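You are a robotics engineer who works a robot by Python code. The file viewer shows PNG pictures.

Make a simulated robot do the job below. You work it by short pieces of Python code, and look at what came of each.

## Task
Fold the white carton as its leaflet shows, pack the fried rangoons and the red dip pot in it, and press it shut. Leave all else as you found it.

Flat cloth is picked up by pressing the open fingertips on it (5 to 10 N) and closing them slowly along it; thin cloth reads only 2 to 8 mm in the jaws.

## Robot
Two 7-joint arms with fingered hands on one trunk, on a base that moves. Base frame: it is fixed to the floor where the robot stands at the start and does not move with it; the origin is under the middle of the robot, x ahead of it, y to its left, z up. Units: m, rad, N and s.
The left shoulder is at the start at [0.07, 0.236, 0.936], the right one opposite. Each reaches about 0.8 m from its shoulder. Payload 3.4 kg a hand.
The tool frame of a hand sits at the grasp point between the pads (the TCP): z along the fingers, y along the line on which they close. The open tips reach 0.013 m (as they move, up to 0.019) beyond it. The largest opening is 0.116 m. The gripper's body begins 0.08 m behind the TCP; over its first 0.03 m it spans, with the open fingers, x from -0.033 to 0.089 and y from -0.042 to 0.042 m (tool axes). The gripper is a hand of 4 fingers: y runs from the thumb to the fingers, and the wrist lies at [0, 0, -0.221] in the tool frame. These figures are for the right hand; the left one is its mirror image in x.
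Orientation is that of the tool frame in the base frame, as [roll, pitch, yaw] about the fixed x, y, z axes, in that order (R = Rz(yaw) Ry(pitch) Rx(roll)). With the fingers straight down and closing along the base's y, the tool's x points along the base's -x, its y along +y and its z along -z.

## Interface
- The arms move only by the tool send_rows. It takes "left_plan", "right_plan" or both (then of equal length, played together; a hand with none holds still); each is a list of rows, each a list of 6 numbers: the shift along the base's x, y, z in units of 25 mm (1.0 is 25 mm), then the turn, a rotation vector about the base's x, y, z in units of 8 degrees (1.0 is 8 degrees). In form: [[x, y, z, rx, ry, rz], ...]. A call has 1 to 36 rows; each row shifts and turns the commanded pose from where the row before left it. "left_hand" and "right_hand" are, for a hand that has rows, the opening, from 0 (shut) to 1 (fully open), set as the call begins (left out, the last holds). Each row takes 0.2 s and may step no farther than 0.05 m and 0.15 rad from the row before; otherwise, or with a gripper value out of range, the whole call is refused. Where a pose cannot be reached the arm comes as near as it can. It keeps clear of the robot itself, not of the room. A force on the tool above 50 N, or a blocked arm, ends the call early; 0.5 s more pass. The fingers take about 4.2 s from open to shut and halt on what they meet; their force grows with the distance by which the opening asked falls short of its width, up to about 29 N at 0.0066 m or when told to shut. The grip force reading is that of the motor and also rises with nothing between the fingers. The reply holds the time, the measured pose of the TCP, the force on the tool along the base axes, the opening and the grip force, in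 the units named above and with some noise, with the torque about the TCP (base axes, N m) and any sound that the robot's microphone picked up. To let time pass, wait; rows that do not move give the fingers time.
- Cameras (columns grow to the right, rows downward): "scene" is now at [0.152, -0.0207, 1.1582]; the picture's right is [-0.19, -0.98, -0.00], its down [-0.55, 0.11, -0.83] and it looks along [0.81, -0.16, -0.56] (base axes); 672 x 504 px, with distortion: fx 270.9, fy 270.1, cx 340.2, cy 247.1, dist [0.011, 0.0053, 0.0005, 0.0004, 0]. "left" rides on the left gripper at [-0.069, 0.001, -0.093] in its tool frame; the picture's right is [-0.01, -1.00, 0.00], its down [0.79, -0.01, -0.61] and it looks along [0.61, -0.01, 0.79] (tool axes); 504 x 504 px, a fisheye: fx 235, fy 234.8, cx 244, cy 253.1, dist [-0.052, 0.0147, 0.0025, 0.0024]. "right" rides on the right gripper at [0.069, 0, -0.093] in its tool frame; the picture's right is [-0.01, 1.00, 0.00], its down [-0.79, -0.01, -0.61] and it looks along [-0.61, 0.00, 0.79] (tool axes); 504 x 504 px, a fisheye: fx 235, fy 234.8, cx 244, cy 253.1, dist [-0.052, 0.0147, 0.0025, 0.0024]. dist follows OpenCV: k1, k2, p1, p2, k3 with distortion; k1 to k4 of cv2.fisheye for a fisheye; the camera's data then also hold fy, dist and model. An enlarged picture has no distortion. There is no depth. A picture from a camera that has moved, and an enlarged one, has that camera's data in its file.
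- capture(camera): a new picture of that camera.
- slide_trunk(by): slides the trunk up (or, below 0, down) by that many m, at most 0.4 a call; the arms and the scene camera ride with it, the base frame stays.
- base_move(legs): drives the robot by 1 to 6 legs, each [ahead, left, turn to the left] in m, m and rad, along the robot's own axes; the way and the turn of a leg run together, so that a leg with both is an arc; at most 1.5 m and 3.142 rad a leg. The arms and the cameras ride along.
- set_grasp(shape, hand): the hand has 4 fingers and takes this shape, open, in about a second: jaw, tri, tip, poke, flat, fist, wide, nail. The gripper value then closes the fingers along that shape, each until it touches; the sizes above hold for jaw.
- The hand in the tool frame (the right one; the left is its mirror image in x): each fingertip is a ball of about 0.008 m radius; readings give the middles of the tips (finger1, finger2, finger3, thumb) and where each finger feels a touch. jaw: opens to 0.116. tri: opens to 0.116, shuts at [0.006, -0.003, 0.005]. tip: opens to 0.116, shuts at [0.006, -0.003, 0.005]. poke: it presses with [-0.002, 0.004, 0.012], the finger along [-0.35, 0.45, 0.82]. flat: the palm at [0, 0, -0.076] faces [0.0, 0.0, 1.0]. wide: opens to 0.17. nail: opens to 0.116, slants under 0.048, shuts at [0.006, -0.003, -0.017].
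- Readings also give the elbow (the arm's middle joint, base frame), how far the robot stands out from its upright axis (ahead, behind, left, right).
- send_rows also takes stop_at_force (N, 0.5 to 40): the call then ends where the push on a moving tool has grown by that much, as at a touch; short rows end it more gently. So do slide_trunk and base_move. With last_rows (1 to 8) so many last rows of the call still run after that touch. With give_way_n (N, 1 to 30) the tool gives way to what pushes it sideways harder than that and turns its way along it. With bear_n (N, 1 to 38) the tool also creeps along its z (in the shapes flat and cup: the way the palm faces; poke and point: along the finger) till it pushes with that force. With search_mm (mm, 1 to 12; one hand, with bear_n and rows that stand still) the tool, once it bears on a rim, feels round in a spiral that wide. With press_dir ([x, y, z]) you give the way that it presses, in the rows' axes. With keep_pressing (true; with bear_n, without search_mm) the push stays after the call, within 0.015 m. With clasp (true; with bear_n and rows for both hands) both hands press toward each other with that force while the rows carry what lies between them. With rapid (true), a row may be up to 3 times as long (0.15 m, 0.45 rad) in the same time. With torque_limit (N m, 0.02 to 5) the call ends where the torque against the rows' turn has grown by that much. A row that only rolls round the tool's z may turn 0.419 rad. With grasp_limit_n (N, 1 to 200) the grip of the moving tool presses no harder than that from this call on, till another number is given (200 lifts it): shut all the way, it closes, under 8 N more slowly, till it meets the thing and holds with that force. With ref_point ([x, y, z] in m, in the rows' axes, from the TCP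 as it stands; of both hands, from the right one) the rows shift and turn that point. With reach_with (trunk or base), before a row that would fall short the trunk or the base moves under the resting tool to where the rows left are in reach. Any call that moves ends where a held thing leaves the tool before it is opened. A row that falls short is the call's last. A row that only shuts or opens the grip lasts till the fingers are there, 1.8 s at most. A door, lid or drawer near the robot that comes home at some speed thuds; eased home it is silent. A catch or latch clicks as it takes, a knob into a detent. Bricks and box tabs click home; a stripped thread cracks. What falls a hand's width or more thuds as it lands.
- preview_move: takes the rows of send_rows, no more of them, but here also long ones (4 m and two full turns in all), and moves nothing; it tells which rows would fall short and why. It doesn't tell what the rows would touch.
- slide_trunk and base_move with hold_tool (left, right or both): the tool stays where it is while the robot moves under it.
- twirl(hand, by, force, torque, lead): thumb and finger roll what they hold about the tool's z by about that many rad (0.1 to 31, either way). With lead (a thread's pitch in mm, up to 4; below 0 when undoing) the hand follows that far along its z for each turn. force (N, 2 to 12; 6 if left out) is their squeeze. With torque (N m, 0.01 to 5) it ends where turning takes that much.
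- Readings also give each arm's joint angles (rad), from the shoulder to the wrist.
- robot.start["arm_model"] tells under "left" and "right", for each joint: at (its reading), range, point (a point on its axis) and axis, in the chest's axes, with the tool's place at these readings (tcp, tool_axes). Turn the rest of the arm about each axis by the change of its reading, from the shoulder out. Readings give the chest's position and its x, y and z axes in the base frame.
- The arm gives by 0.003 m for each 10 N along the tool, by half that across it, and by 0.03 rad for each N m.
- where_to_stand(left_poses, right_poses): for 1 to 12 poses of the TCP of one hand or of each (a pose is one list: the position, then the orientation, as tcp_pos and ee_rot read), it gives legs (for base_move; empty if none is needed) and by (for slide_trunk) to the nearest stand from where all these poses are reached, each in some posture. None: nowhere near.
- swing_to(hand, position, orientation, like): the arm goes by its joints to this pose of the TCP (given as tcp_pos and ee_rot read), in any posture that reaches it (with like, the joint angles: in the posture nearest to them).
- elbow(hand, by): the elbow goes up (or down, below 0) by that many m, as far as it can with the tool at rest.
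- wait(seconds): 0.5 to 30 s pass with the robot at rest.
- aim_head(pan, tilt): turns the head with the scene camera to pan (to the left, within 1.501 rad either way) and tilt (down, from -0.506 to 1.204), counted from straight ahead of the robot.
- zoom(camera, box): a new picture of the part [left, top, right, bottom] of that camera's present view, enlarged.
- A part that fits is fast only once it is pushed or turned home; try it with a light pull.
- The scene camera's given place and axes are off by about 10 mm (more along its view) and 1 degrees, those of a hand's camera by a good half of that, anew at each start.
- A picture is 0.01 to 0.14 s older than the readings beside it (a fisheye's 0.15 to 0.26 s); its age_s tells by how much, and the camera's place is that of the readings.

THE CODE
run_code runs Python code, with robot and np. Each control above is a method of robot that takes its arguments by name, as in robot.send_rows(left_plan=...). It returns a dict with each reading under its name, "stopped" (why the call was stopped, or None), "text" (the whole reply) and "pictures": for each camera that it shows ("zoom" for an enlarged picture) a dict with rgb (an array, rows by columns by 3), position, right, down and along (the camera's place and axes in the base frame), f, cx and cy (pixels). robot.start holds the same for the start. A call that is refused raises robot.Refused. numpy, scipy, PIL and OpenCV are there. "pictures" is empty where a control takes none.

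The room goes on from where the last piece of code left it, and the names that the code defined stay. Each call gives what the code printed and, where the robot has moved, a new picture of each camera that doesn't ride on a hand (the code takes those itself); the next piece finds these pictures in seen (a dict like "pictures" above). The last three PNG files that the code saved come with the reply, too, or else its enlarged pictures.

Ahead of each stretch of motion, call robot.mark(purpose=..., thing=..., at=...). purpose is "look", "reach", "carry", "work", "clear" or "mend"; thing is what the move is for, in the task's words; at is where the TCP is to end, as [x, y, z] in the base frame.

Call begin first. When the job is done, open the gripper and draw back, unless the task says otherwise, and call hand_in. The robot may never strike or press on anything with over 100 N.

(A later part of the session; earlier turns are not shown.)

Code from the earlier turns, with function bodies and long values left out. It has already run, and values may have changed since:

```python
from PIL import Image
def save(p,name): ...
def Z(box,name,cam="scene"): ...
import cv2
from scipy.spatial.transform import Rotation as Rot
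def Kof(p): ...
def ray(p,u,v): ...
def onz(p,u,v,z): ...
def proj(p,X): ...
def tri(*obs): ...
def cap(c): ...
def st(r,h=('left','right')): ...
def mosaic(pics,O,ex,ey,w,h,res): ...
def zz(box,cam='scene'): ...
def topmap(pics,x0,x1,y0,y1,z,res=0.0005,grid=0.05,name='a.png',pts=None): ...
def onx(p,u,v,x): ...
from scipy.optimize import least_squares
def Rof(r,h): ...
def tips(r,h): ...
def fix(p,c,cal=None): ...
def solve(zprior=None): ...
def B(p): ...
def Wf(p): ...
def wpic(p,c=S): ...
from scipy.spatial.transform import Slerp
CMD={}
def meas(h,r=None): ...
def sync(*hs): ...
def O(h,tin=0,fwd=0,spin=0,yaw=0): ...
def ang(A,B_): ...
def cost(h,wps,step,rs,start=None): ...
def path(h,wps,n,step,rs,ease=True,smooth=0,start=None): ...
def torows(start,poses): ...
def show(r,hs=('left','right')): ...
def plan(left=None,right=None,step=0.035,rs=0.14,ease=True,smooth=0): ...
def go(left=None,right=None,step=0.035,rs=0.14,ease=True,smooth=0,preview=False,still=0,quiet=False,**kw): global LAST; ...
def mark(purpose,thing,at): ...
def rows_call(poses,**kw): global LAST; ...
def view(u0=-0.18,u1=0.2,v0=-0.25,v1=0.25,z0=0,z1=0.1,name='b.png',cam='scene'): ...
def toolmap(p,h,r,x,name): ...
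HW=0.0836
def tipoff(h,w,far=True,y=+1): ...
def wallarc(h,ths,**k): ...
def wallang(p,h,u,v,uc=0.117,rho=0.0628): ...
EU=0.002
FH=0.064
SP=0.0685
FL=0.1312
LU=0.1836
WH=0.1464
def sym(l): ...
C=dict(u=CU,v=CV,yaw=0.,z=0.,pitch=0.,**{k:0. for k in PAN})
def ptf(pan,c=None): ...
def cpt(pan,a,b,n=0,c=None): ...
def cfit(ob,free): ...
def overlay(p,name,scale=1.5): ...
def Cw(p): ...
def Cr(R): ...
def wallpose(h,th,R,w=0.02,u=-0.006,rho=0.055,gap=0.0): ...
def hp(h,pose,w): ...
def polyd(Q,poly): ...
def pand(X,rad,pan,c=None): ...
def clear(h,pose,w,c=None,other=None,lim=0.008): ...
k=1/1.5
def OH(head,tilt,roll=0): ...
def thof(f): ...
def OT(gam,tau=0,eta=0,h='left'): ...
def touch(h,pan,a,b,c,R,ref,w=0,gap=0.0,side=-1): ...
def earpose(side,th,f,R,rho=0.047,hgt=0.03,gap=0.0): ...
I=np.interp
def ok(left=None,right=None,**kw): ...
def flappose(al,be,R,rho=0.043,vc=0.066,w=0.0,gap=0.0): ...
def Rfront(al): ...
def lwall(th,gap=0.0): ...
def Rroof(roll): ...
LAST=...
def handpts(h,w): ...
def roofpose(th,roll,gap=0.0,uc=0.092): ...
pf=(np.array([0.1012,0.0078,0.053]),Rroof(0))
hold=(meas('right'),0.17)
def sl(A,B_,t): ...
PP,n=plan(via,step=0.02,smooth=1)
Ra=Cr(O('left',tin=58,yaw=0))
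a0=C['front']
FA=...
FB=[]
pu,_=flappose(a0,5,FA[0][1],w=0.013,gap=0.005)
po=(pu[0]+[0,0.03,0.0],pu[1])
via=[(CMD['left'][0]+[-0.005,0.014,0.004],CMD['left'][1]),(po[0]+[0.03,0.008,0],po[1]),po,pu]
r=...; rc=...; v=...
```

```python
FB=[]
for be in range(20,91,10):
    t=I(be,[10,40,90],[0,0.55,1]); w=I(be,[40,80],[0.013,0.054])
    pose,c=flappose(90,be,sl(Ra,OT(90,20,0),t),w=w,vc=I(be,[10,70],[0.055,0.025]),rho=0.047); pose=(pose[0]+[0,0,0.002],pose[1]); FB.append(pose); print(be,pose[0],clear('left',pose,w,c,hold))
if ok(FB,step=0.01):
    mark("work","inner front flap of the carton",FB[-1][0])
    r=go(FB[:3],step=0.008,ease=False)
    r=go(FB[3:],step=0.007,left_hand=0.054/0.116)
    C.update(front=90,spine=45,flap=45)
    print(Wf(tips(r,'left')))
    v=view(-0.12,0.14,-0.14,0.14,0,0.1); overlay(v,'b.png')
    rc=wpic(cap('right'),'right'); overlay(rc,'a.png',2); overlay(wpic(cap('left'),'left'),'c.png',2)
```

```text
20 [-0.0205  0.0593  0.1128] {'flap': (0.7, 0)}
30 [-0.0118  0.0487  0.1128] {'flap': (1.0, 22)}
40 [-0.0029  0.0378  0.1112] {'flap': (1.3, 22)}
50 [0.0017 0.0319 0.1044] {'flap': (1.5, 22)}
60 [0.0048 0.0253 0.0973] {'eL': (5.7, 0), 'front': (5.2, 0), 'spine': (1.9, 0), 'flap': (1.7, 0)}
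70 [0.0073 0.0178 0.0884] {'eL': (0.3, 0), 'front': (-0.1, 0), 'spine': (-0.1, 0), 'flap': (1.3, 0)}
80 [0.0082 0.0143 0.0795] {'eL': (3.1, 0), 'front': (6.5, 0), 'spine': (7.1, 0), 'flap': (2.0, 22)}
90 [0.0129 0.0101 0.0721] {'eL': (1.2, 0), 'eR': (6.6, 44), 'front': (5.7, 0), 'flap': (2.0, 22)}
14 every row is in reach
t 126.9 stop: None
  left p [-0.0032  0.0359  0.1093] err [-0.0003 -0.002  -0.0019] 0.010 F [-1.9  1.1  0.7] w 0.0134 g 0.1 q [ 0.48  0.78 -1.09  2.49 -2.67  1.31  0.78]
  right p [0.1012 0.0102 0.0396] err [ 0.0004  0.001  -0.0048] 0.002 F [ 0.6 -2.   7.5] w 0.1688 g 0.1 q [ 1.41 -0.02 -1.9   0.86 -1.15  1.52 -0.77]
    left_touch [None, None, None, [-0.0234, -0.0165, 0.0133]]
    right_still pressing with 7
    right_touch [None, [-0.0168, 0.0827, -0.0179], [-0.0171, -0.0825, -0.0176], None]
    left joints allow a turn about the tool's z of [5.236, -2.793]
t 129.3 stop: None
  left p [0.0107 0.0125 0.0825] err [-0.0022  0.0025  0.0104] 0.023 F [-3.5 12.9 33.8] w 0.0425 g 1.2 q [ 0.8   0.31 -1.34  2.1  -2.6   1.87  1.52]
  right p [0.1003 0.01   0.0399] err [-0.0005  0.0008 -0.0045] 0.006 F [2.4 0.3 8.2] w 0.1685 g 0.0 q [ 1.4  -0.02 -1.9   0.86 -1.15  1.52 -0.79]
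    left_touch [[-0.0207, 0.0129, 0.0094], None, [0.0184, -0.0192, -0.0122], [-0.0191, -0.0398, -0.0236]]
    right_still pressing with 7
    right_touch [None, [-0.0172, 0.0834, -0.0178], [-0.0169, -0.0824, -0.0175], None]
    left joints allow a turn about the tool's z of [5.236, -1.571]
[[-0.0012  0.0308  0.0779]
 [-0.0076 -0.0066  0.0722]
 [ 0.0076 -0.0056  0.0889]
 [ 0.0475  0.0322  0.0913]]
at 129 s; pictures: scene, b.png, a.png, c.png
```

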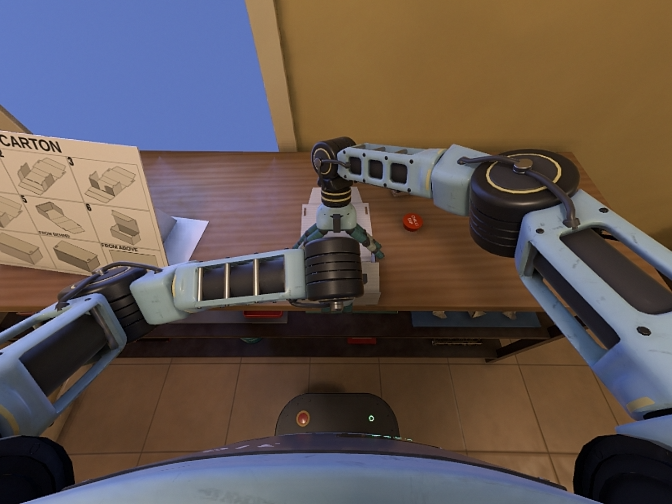

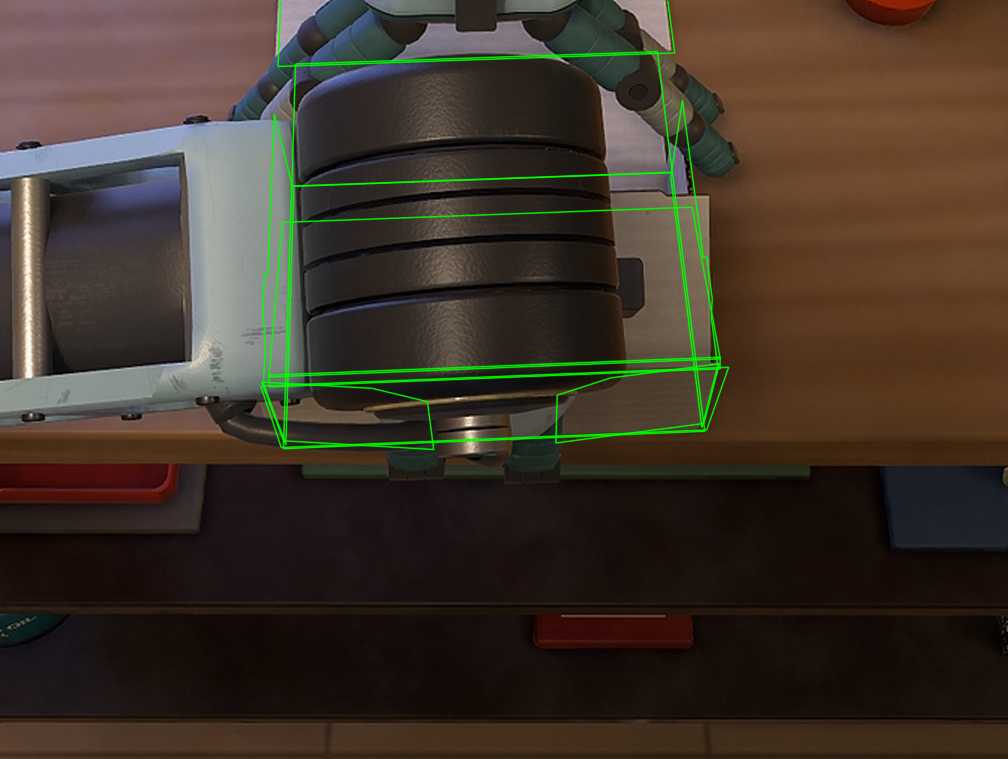

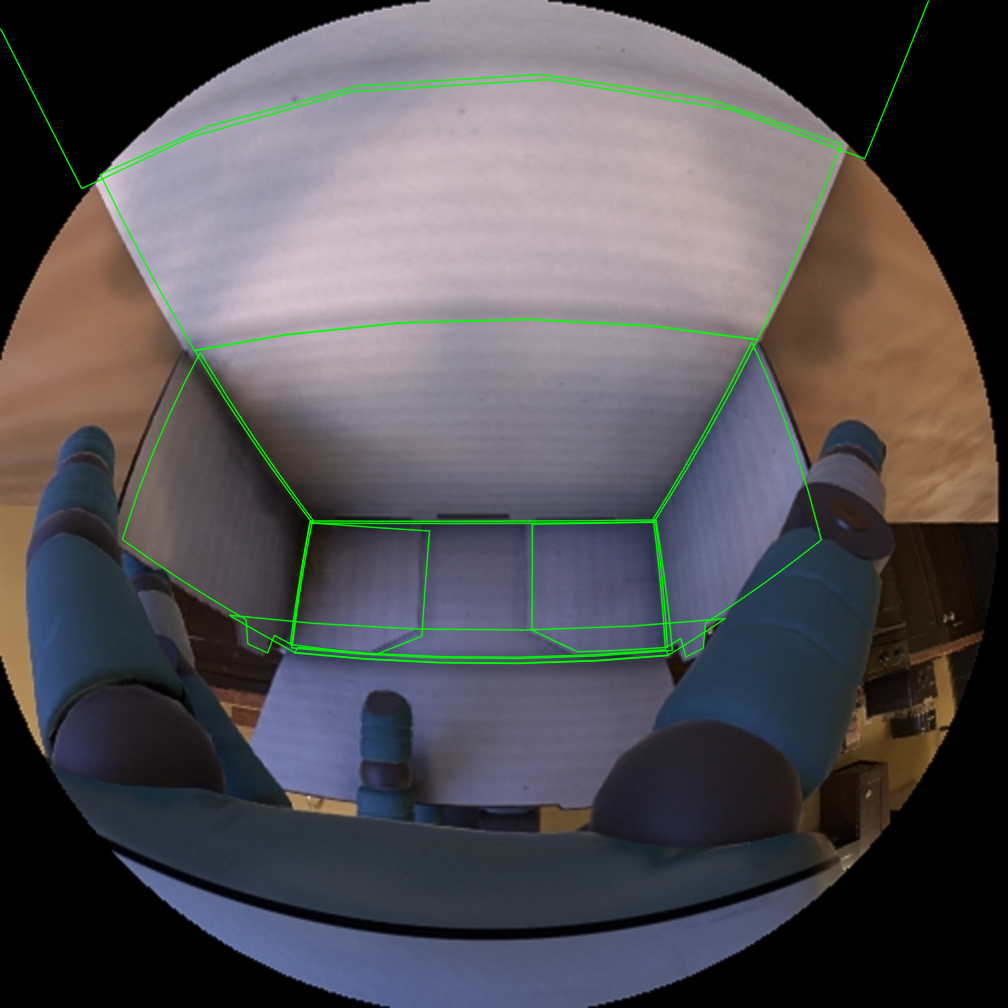

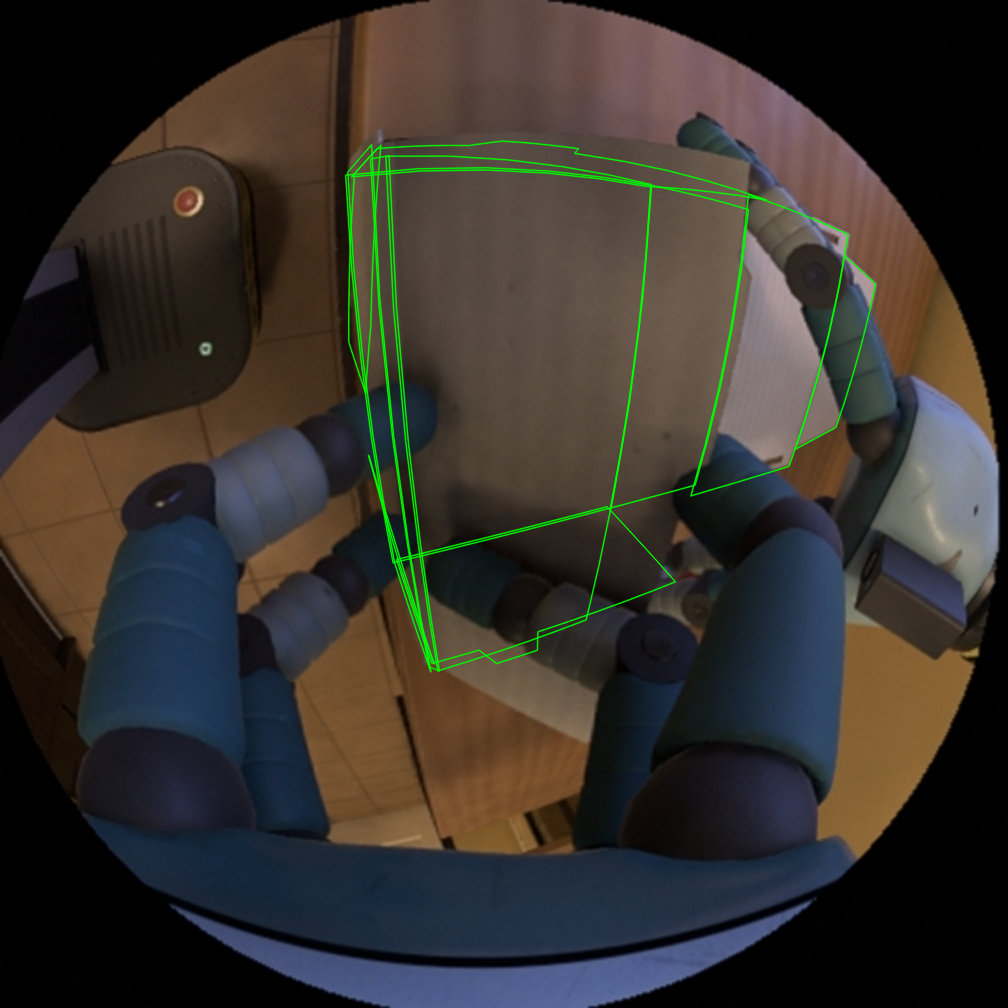

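```python
p=CMD['left'][0]+[0,0,0.034]
mark("mend","inner front flap of the carton",p)
r=go([(p,CMD['left'][1])],step=0.007,ease=False)
print(Wf(tips(r,'left')))
v=view(-0.12,0.14,-0.14,0.14,0,0.1); overlay(v,'b.png')
rc=wpic(cap('right'),'right'); lc=wpic(cap('left'),'left'); Image.fromarray(np.hstack([lc['rgb'],rc['rgb']])).resize((2016,1008)).save('a.png')
```

```text
t 131.0 stop: None
  left p [0.0124 0.0074 0.1035] err [-0.0005 -0.0026 -0.0026] 0.009 F [-3.8  1.9 -0.7] w 0.0393 g 0.7 q [ 0.97  0.3  -1.41  2.12 -2.44  1.88  1.64]
  right p [0.1028 0.0081 0.0394] err [ 0.002  -0.0011 -0.005 ] 0.009 F [ 4.4 -4.9  8. ] w 0.1675 g 0.0 q [ 1.41 -0.02 -1.9   0.86 -1.16  1.52 -0.78]
    left_touch [None, None, [0.0176, -0.0129, 0.0051], [-0.0184, -0.0317, -0.0091]]
    right_still pressing with 7
    right_touch [[0.0138, 0.0813, -0.0166], [-0.0174, 0.081, -0.0184], [-0.017, -0.0838, -0.0189], None]
    left joints allow a turn about the tool's z of [5.061, -1.571]
[[-0.009   0.0256  0.0929]
 [-0.0065 -0.0119  0.0916]
 [ 0.021  -0.0118  0.1062]
 [ 0.0446  0.0278  0.1107]]
at 131 s; pictures: scene, b.png
```

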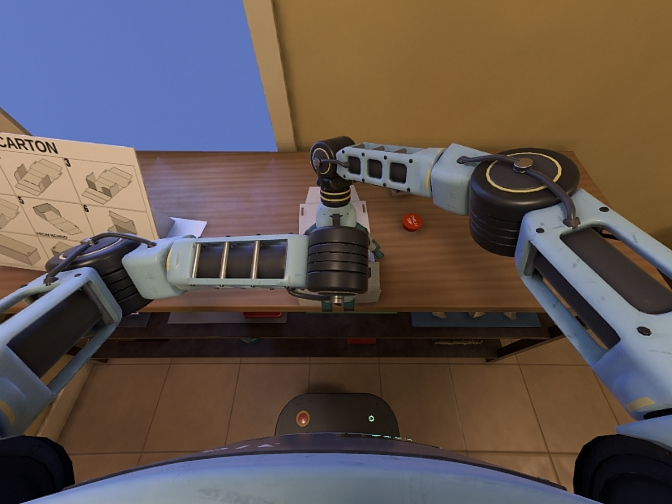

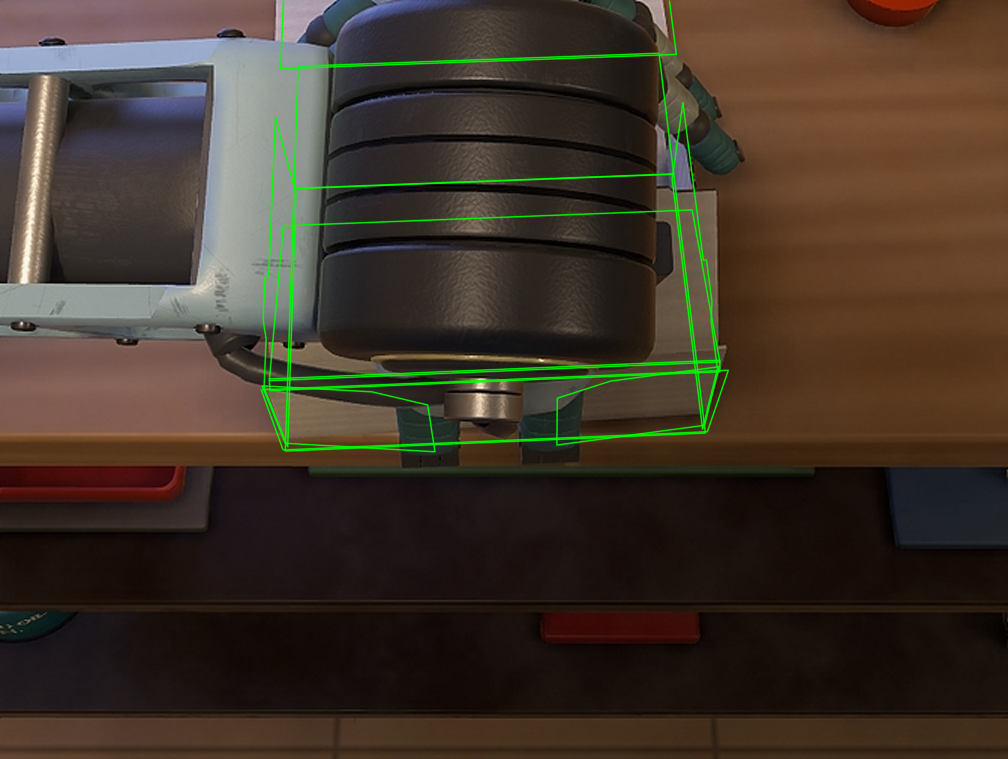

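```python
def look(mask=True):
    global v,lc,rc
    v=view(-0.1,0.16,-0.14,0.14,0,0.1,name=None); rc=wpic(cap('right'),'right'); lc=wpic(cap('left'),'left')
    if mask: overlay(v,'b.png'); overlay(rc,'a.png',2); overlay(lc,'c.png',2)
    else:
        for p,n_,s in ((v,'b.png',1.5),(rc,'a.png',2),(lc,'c.png',2)): Image.fromarray(cv2.resize(np.asarray(p['rgb']).astype(np.uint8),None,fx=s,fy=s,interpolation=cv2.INTER_CUBIC)).save(n_)
C.update(spine=20,flap=20); look()
```

```text
at 131 s; pictures: b.png, a.png, c.png
```

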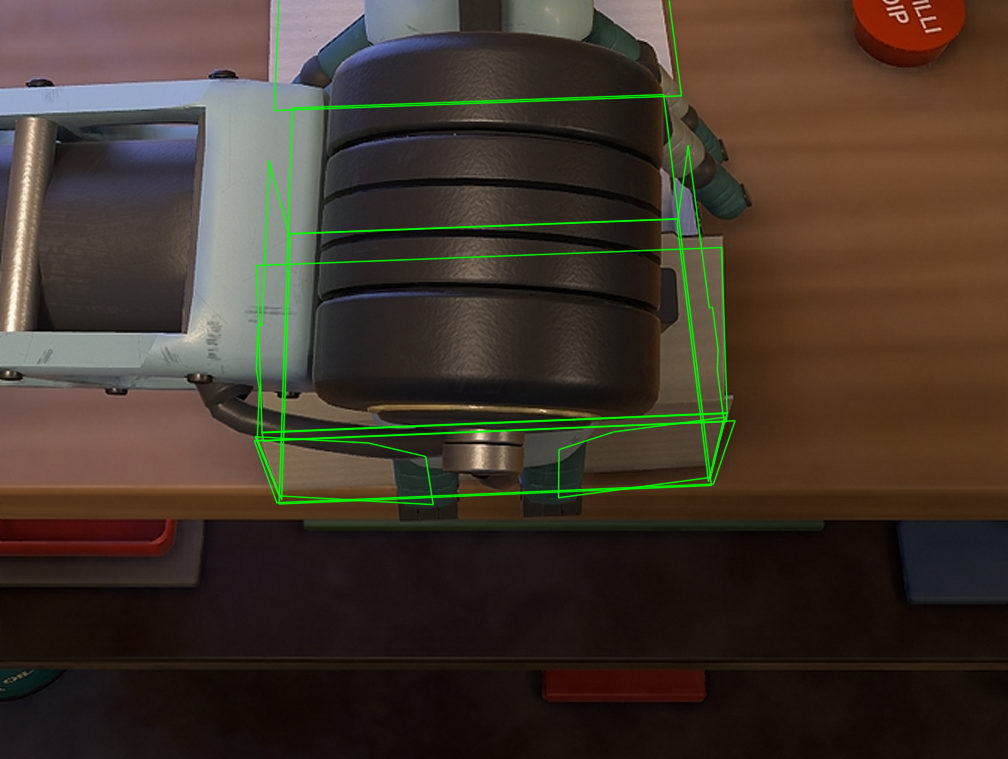

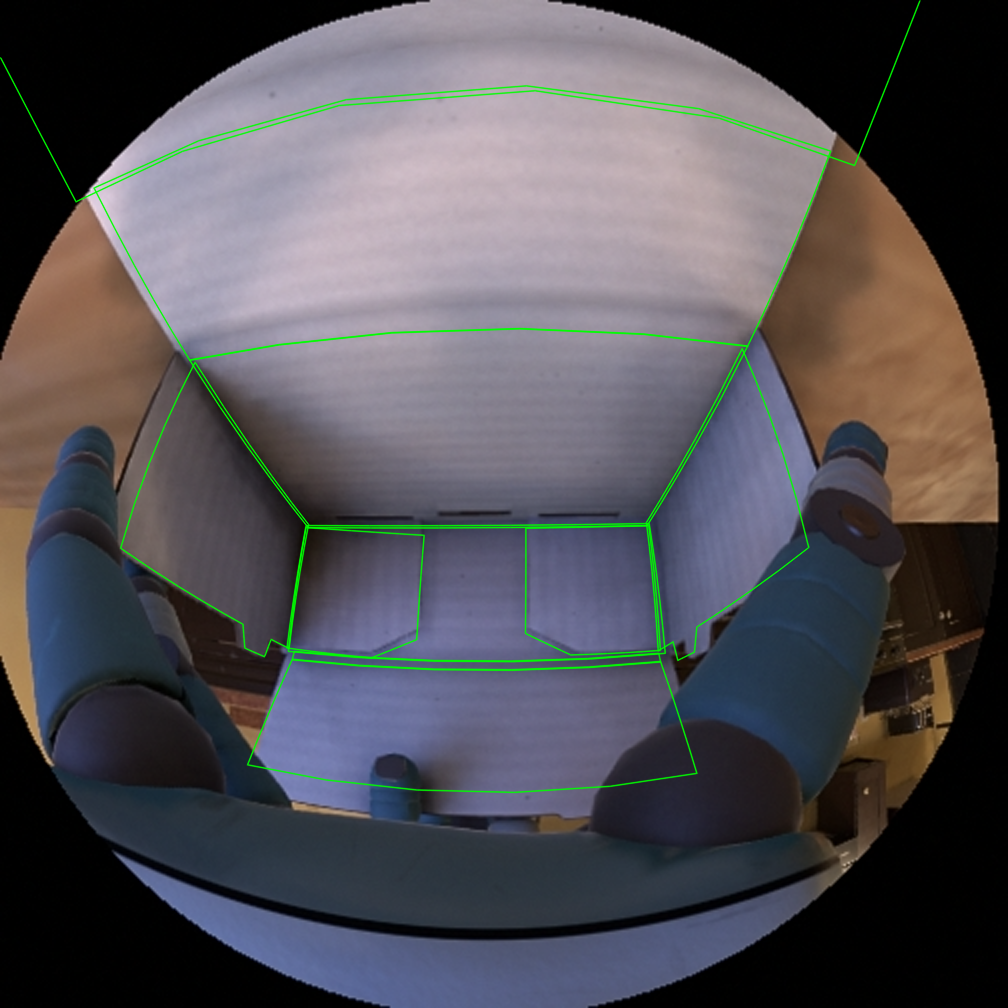

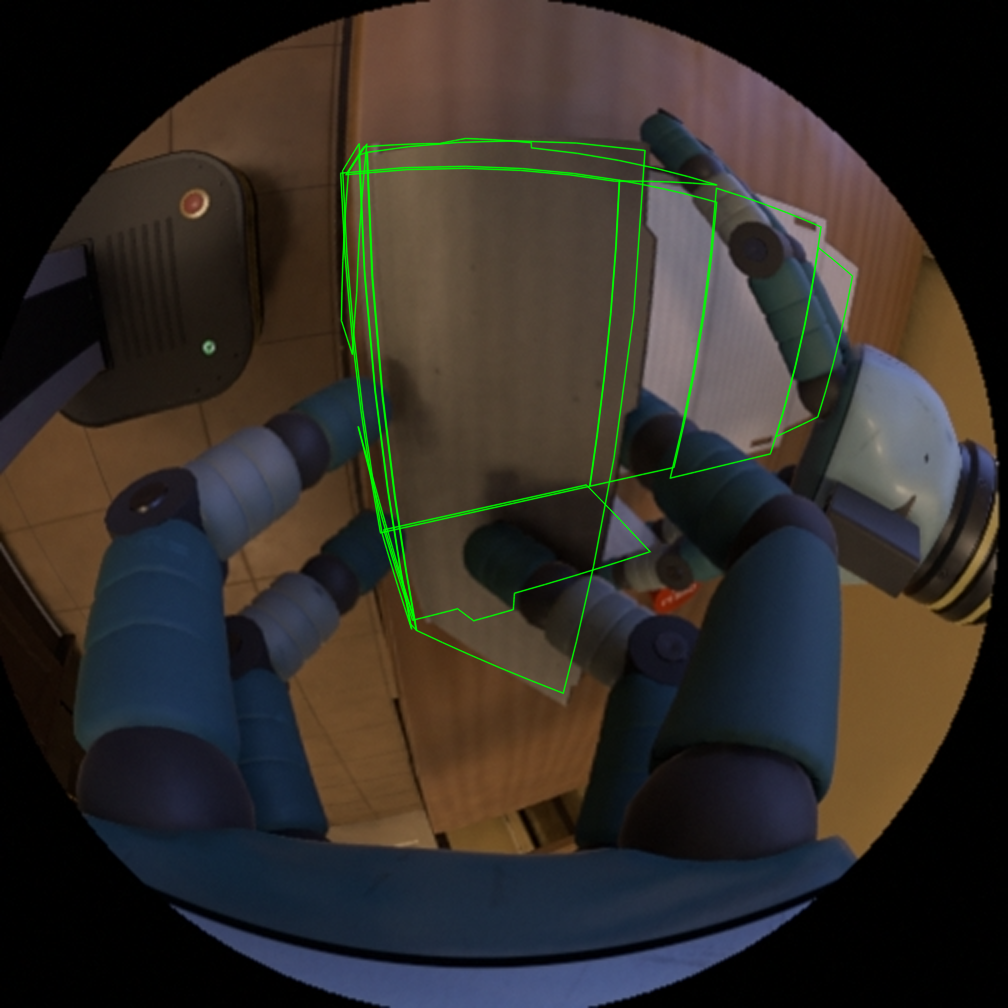

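```python
w=0.054
p0,R0_=CMD['left']; mid=p0+R0_@[0,-0.035,0.005]; print(mid)
R1_=OT(47,18,0); p1=mid+[-0.005,0,-0.004]-R1_@[0,-0.035,0.005]
hold=(meas('right'),0.17)
print(p1,clear('left',(p1,R1_),w,other=hold), p1+np.array([[-0.019,.035,.005],[.019,.035,.005],[.019,-.035,.005],[-.019,-.035,.005]])@R1_.T)
if ok([(p1,R1_)],step=0.008):
    mark("mend","inner front flap of the carton",p1)
    r=go([(p1,R1_)],step=0.008,rs=0.12)
    print(Wf(tips(r,'left'))); look()
```

```text
[0.0475 0.0116 0.1134]
[0.0156 0.0343 0.1062] {'flap': (-8.1, 66)} [[ 0.0035  0.0716  0.0975]
 [-0.0199  0.0427  0.0895]
 [ 0.0308 -0.0029  0.1053]
 [ 0.0542  0.026   0.1134]]
7 every row is in reach
t 133.2 stop: None
  left p [0.0156 0.0314 0.1057] err [-0.     -0.0029 -0.0005] 0.004 F [-2.  -2.6  4.3] w 0.04 g 0.7 q [ 1.24  0.42 -1.59  2.17 -2.21  1.68  1.02]
  right p [0.1019 0.0094 0.0393] err [ 0.001   0.0002 -0.0051] 0.007 F [2.7 0.9 5.7] w 0.169 g 0.1 q [ 1.41 -0.01 -1.9   0.87 -1.15  1.51 -0.77]
    left_touch [None, None, [0.0145, -0.0205, 0.0124], [-0.0146, -0.0298, -0.0021]]
    right_still pressing with 7
    right_touch [[0.0112, 0.0818, -0.0245], [-0.0164, 0.0827, -0.0188], [-0.0168, -0.0831, -0.0176], None]
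    left joints allow a turn about the tool's z of [4.363, -2.269]
[[ 0.0115  0.0609  0.1015]
 [-0.0108  0.032   0.0924]
 [ 0.0192  0.0049  0.1036]
 [ 0.0517  0.0248  0.1131]]
at 133 s; pictures: scene, b.png, a.png, c.png
```

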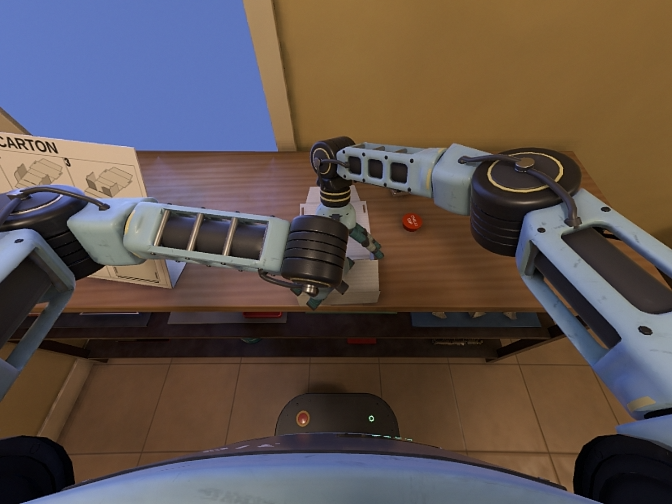

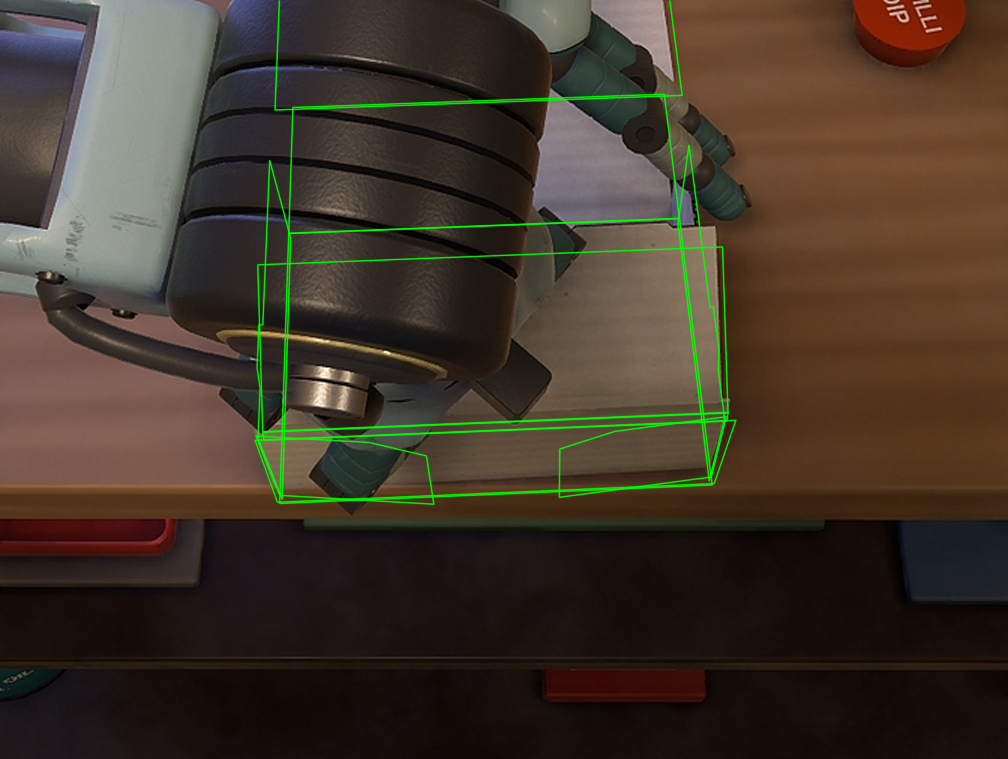

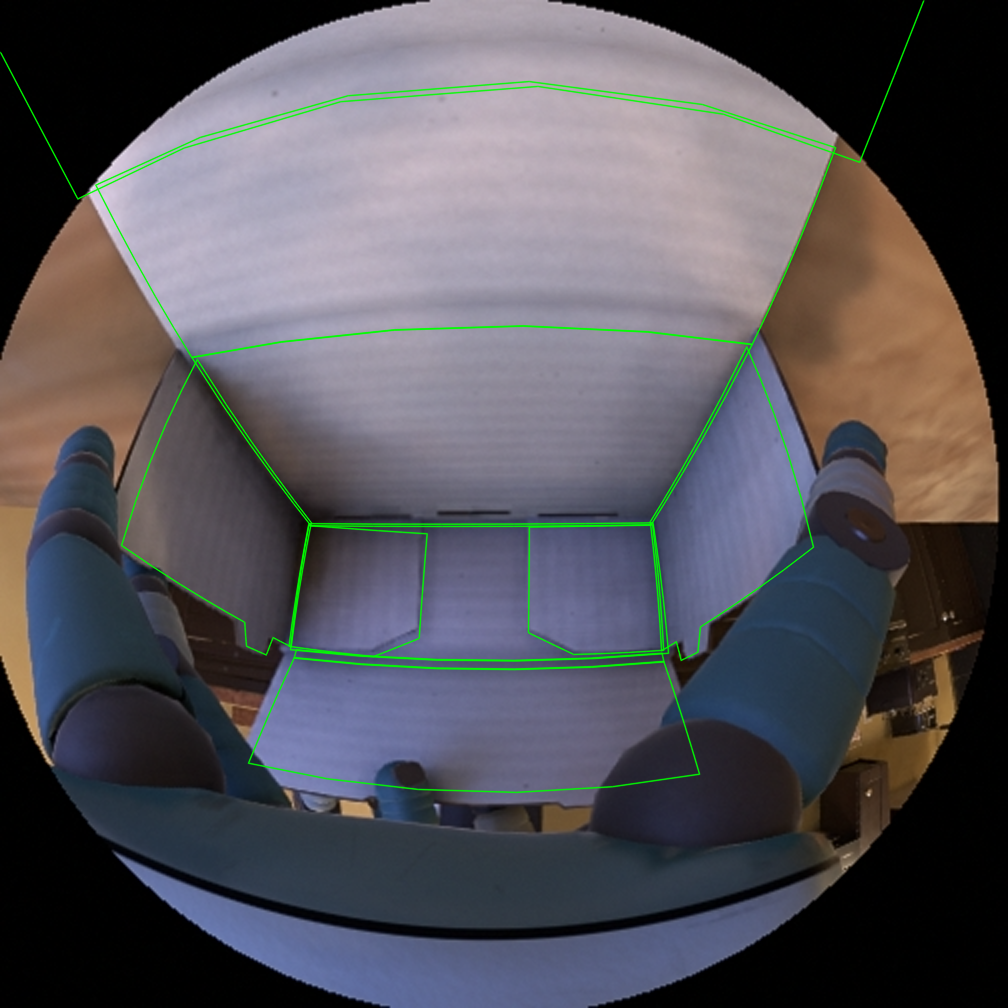

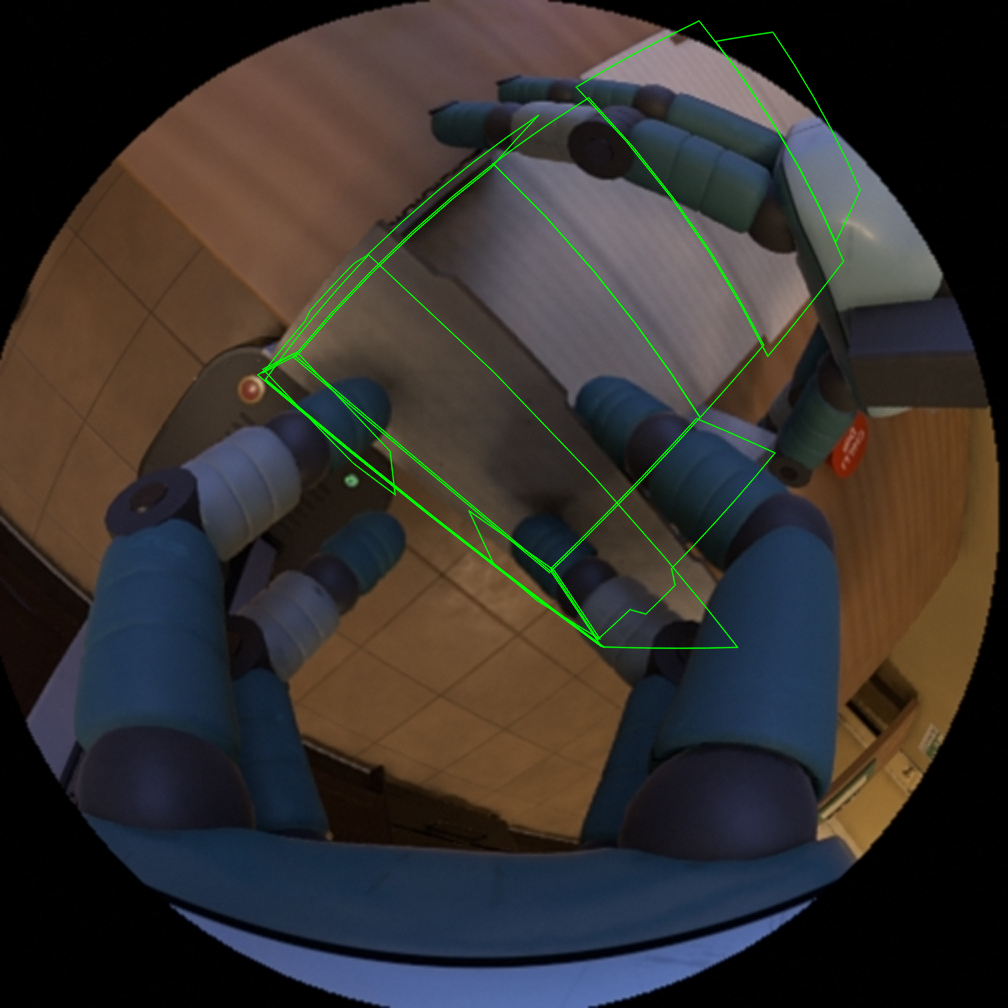

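```python
print(LAST['left_fingertips'])
def cfit2(ob,free):
    # the roll's two creases are taken as bending alike
    sc=np.array([0.001 if k_ in('u','v','z') else 1 for k_ in free])
    def mk(x):
        c=dict(C); c.update(zip(free,[float(a) for a in x*sc])); c['spine']=c['flap']; return c
    def res(x):
        c=mk(x); return np.concatenate([(proj(p,cpt(pan,a,b,0.0,c))[0]-[u,v_]) for p,pan,a,b,u,v_ in ob])
    s=least_squares(res,np.array([C[k_] for k_ in free])/sc); C.update(mk(s.x)); print({k_:round(C[k_],4) for k_ in free},'res',np.round(s.fun,1))
cfit2([(v,'flap',-FL,-.0785,716*k,227*k),(v,'front',-FH,-.0846,730*k,400*k),(v,'front',0,-.0846,708*k,467*k),(rc,'wL',0.117,HW,179/2,349/2),(rc,'wR',0.117,-HW,758/2,330/2),(rc,'floor',0.008,0.016,438/2,513/2),(rc,'floor',0.008,-0.016,510/2,512/2),(rc,'flap',-FL,.0785,240/2,776/2),(lc,'flap',-FL,.0785,389/2,230/2),(lc,'front',-FH,.0846,264/2,352/2),(rc,'back',LU,-HW,836/2,135/2)],['u','v','yaw','z','front','flap'])
print(cpt('flap',-FL,0.02),cpt('flap',-SP,0.02)); look()
```

```text
[[-0.0189, 0.0231, 0.0031], [0.0187, 0.0224, 0.0045], [0.0182, -0.0195, 0.0028], [-0.019, -0.0321, 0.0041]]
{'u': 0.0028, 'v': 0.0047, 'yaw': 2.375, 'z': 0.0016, 'front': 91.8354, 'flap': 17.7773} res [ 1.8  1.   0.2 -0.   1.2  1.9  1.8  0.7 -2.   3.2 -0.5  0.4 -0.2  0.8 -1.  -2.  -1.9 -1.9  2.   0.4  3.  -4.6]
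[0.0436 0.0264 0.1206] [0.0055 0.0248 0.0708]
at 133 s; pictures: b.png, a.png, c.png
```

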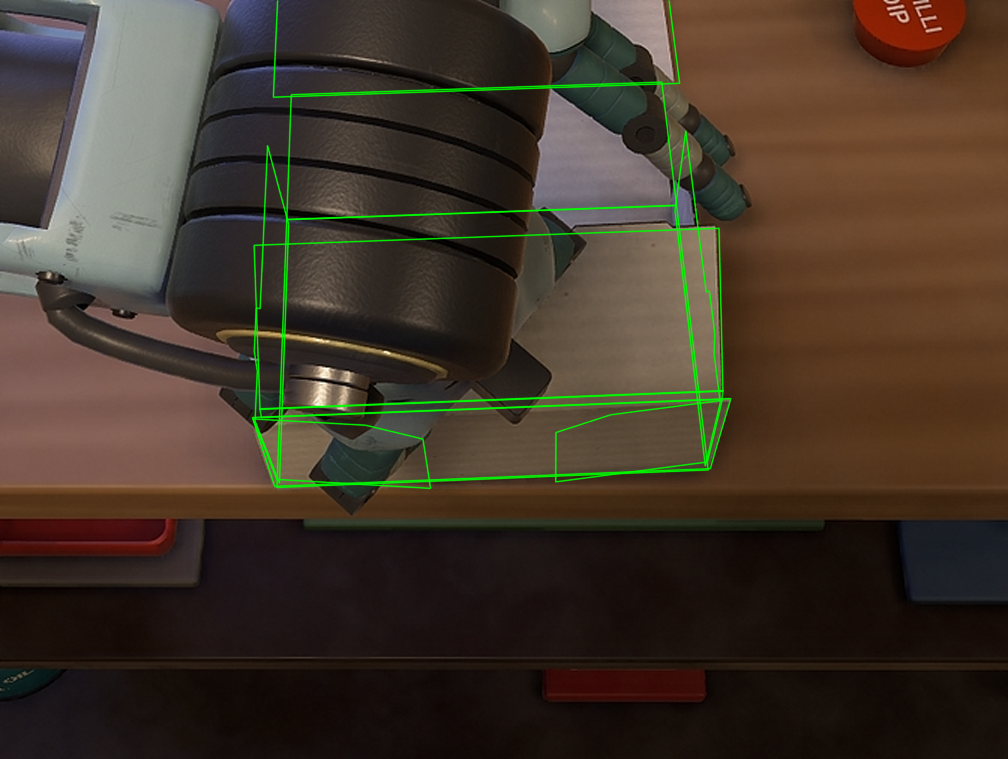

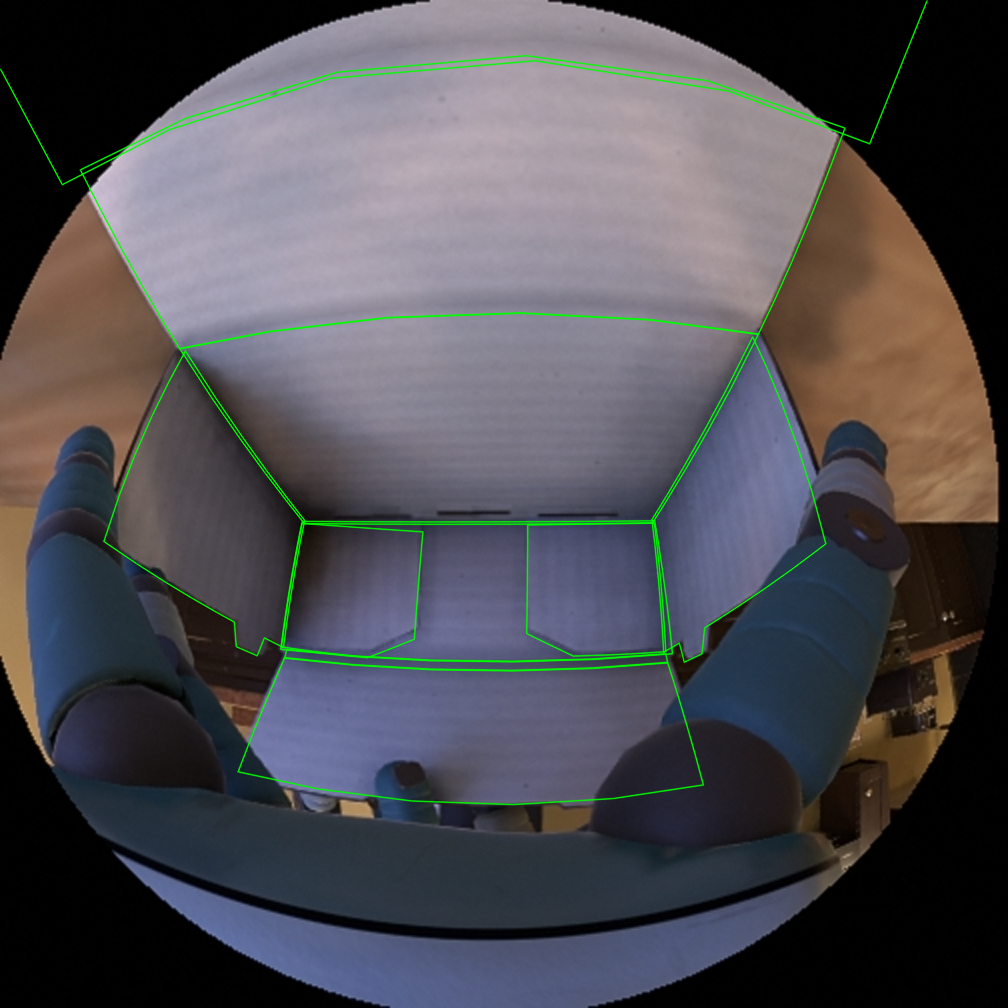

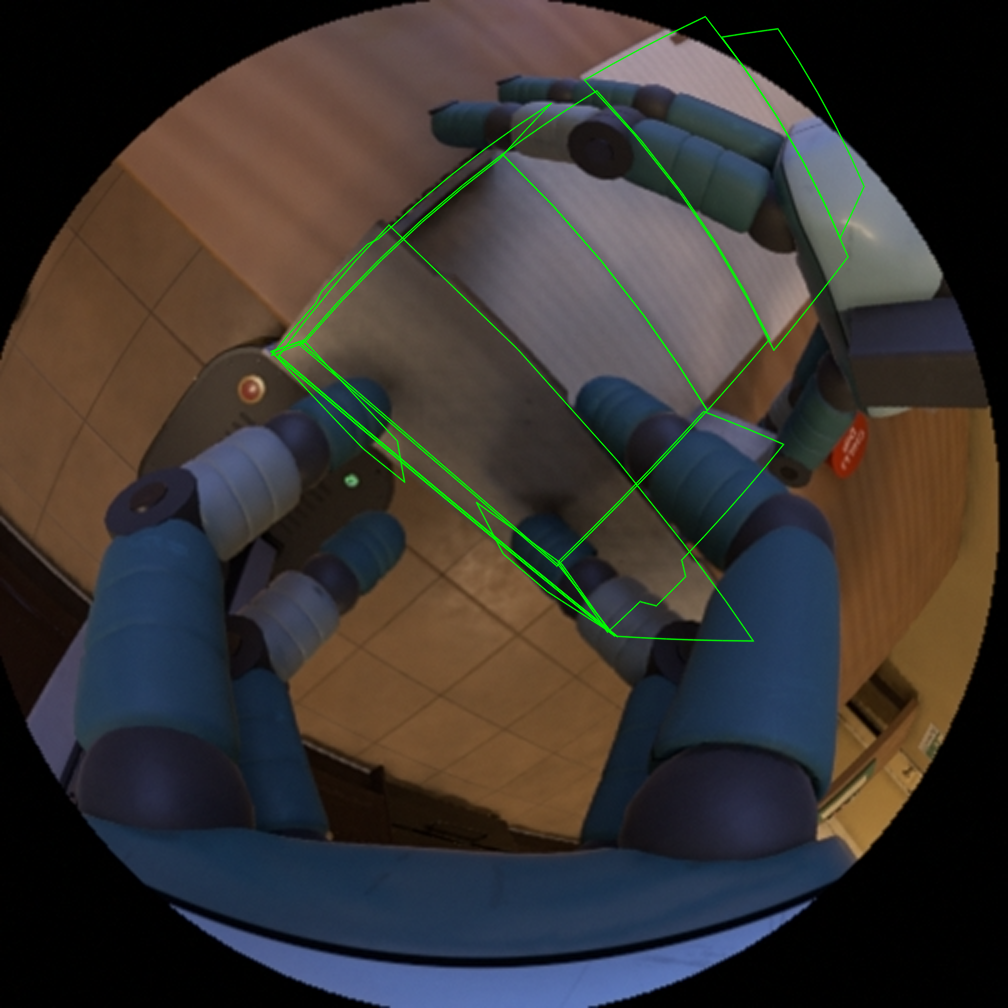

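```python
C['z']=0.0; C['front']=90.5
hold=(meas('right'),0.17); w=0.028
def f3pose(be,rho,R,w,vc=0.0,dn=0.0):
    c=dict(C); c.update(spine=be/2,flap=be/2)
    return (cpt('flap',-SP-rho,vc,-0.009+dn,c)-R@[0.019,-(w/2+0.008),0.005]+[0,0,0.0015],R),c
G=[]
for be,rho,gam,tau,vc in [(38,0.053,47,18,-0.003),(48,0.055,47,18,-0.003),(58,0.055,48,16,-0.003),(68,0.054,52,13,-0.003),(73,0.05,70,11,-0.006),(75,0.044,88,10,-0.01)]:
    pose,c=f3pose(be,rho,OT(gam,tau,0),w,vc,0.001); G.append(pose); X,rad=hp('left',pose,w)
    print(be,pose[0],clear('left',pose,w,c,hold),np.round(pand(X,rad,'flap',c)[:88].reshape(4,22).min(1)*1000,1))
ok(G,step=0.006)
```

```text
38 [0.026  0.0316 0.121 ] {'flap': (0.1, 66)} [ 3.2  4.8 17.5  0.1]
48 [0.0355 0.032  0.1168] {'flap': (0.3, 66)} [ 2.5  7.8 12.8  0.3]
58 [0.0423 0.0322 0.1098] {'flap': (0.4, 66), 'hand': (16.8, 37)} [2.1 8.4 8.9 0.4]
68 [0.0455 0.032  0.101 ] {'flap': (0.5, 66), 'hand': (13.1, 37)} [2.  6.8 5.5 0.5]
73 [0.036  0.0255 0.0942] {'spine': (7.5, 44), 'flap': (-0.8, 22), 'hand': (24.9, 37)} [ 3.1 -0.8  4.4  0.5]
75 [0.0244 0.0153 0.09  ] {'front': (7.3, 44), 'spine': (3.9, 44), 'flap': (0.4, 22)} [3.8 0.4 3.9 0.5]
14 every row is in reach
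at 133 s; pictures: scene
```

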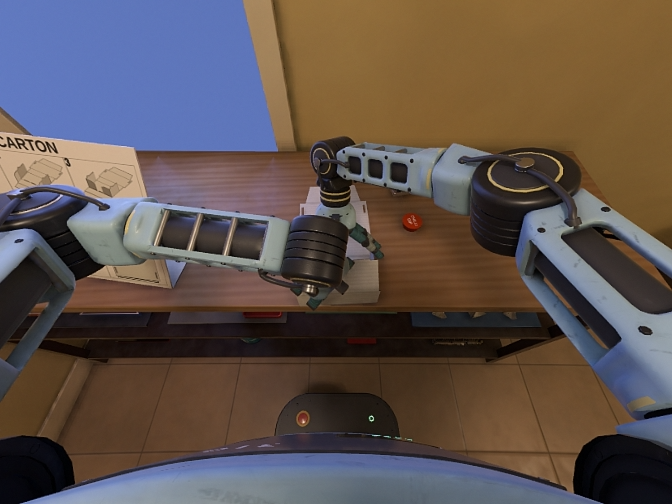

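```python
mark("mend","inner front flap of the carton",G[3][0])
r=go(G[:4],step=0.005,left_hand=0.028/0.116)
print(r['left_fingertips']); print(Wf(tips(r,'left'))); C.update(spine=34,flap=34); look()
```

```text
t 135.2 stop: stopped in row 8 (left hand): the held thing left the tool; the commanded pose is now the measured one
  left p [0.0376 0.0302 0.1145] err [-0.0079 -0.0018  0.0135] 0.120 F [-0.8  0.3  0.1] w 0.0282 g 0.2 q [ 1.27  0.41 -1.56  2.11 -2.17  1.67  0.96]
  right p [0.1036 0.0101 0.0384] err [ 0.0028  0.0009 -0.006 ] 0.011 F [2.4 0.1 5.5] w 0.1696 g 0.0 q [ 1.41 -0.01 -1.9   0.87 -1.15  1.51 -0.77]
    left_touch [None, None, [0.0149, -0.0227, 0.0139], None]
    right_still pressing with 7
    right_touch [[0.0126, 0.0818, -0.0184], [-0.0171, 0.0822, -0.02], [-0.0171, -0.0843, -0.0176], [0.0135, -0.0837, -0.0206]]
    left joints allow a turn about the tool's z of [4.189, -2.443]
    stopped in row 8 (left hand) the held thing left the tool; the commanded pose is now the measured one
[[-0.0192, 0.023, 0.0046], [0.0192, 0.0222, 0.0041], [0.0186, -0.0208, 0.0042], [-0.0193, -0.0222, 0.0052]]
[[0.0342 0.0598 0.1091]
 [0.0109 0.0301 0.1016]
 [0.0426 0.0026 0.1111]
 [0.0672 0.0304 0.1185]]
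at 135 s; pictures: scene, b.png, a.png, c.png
```

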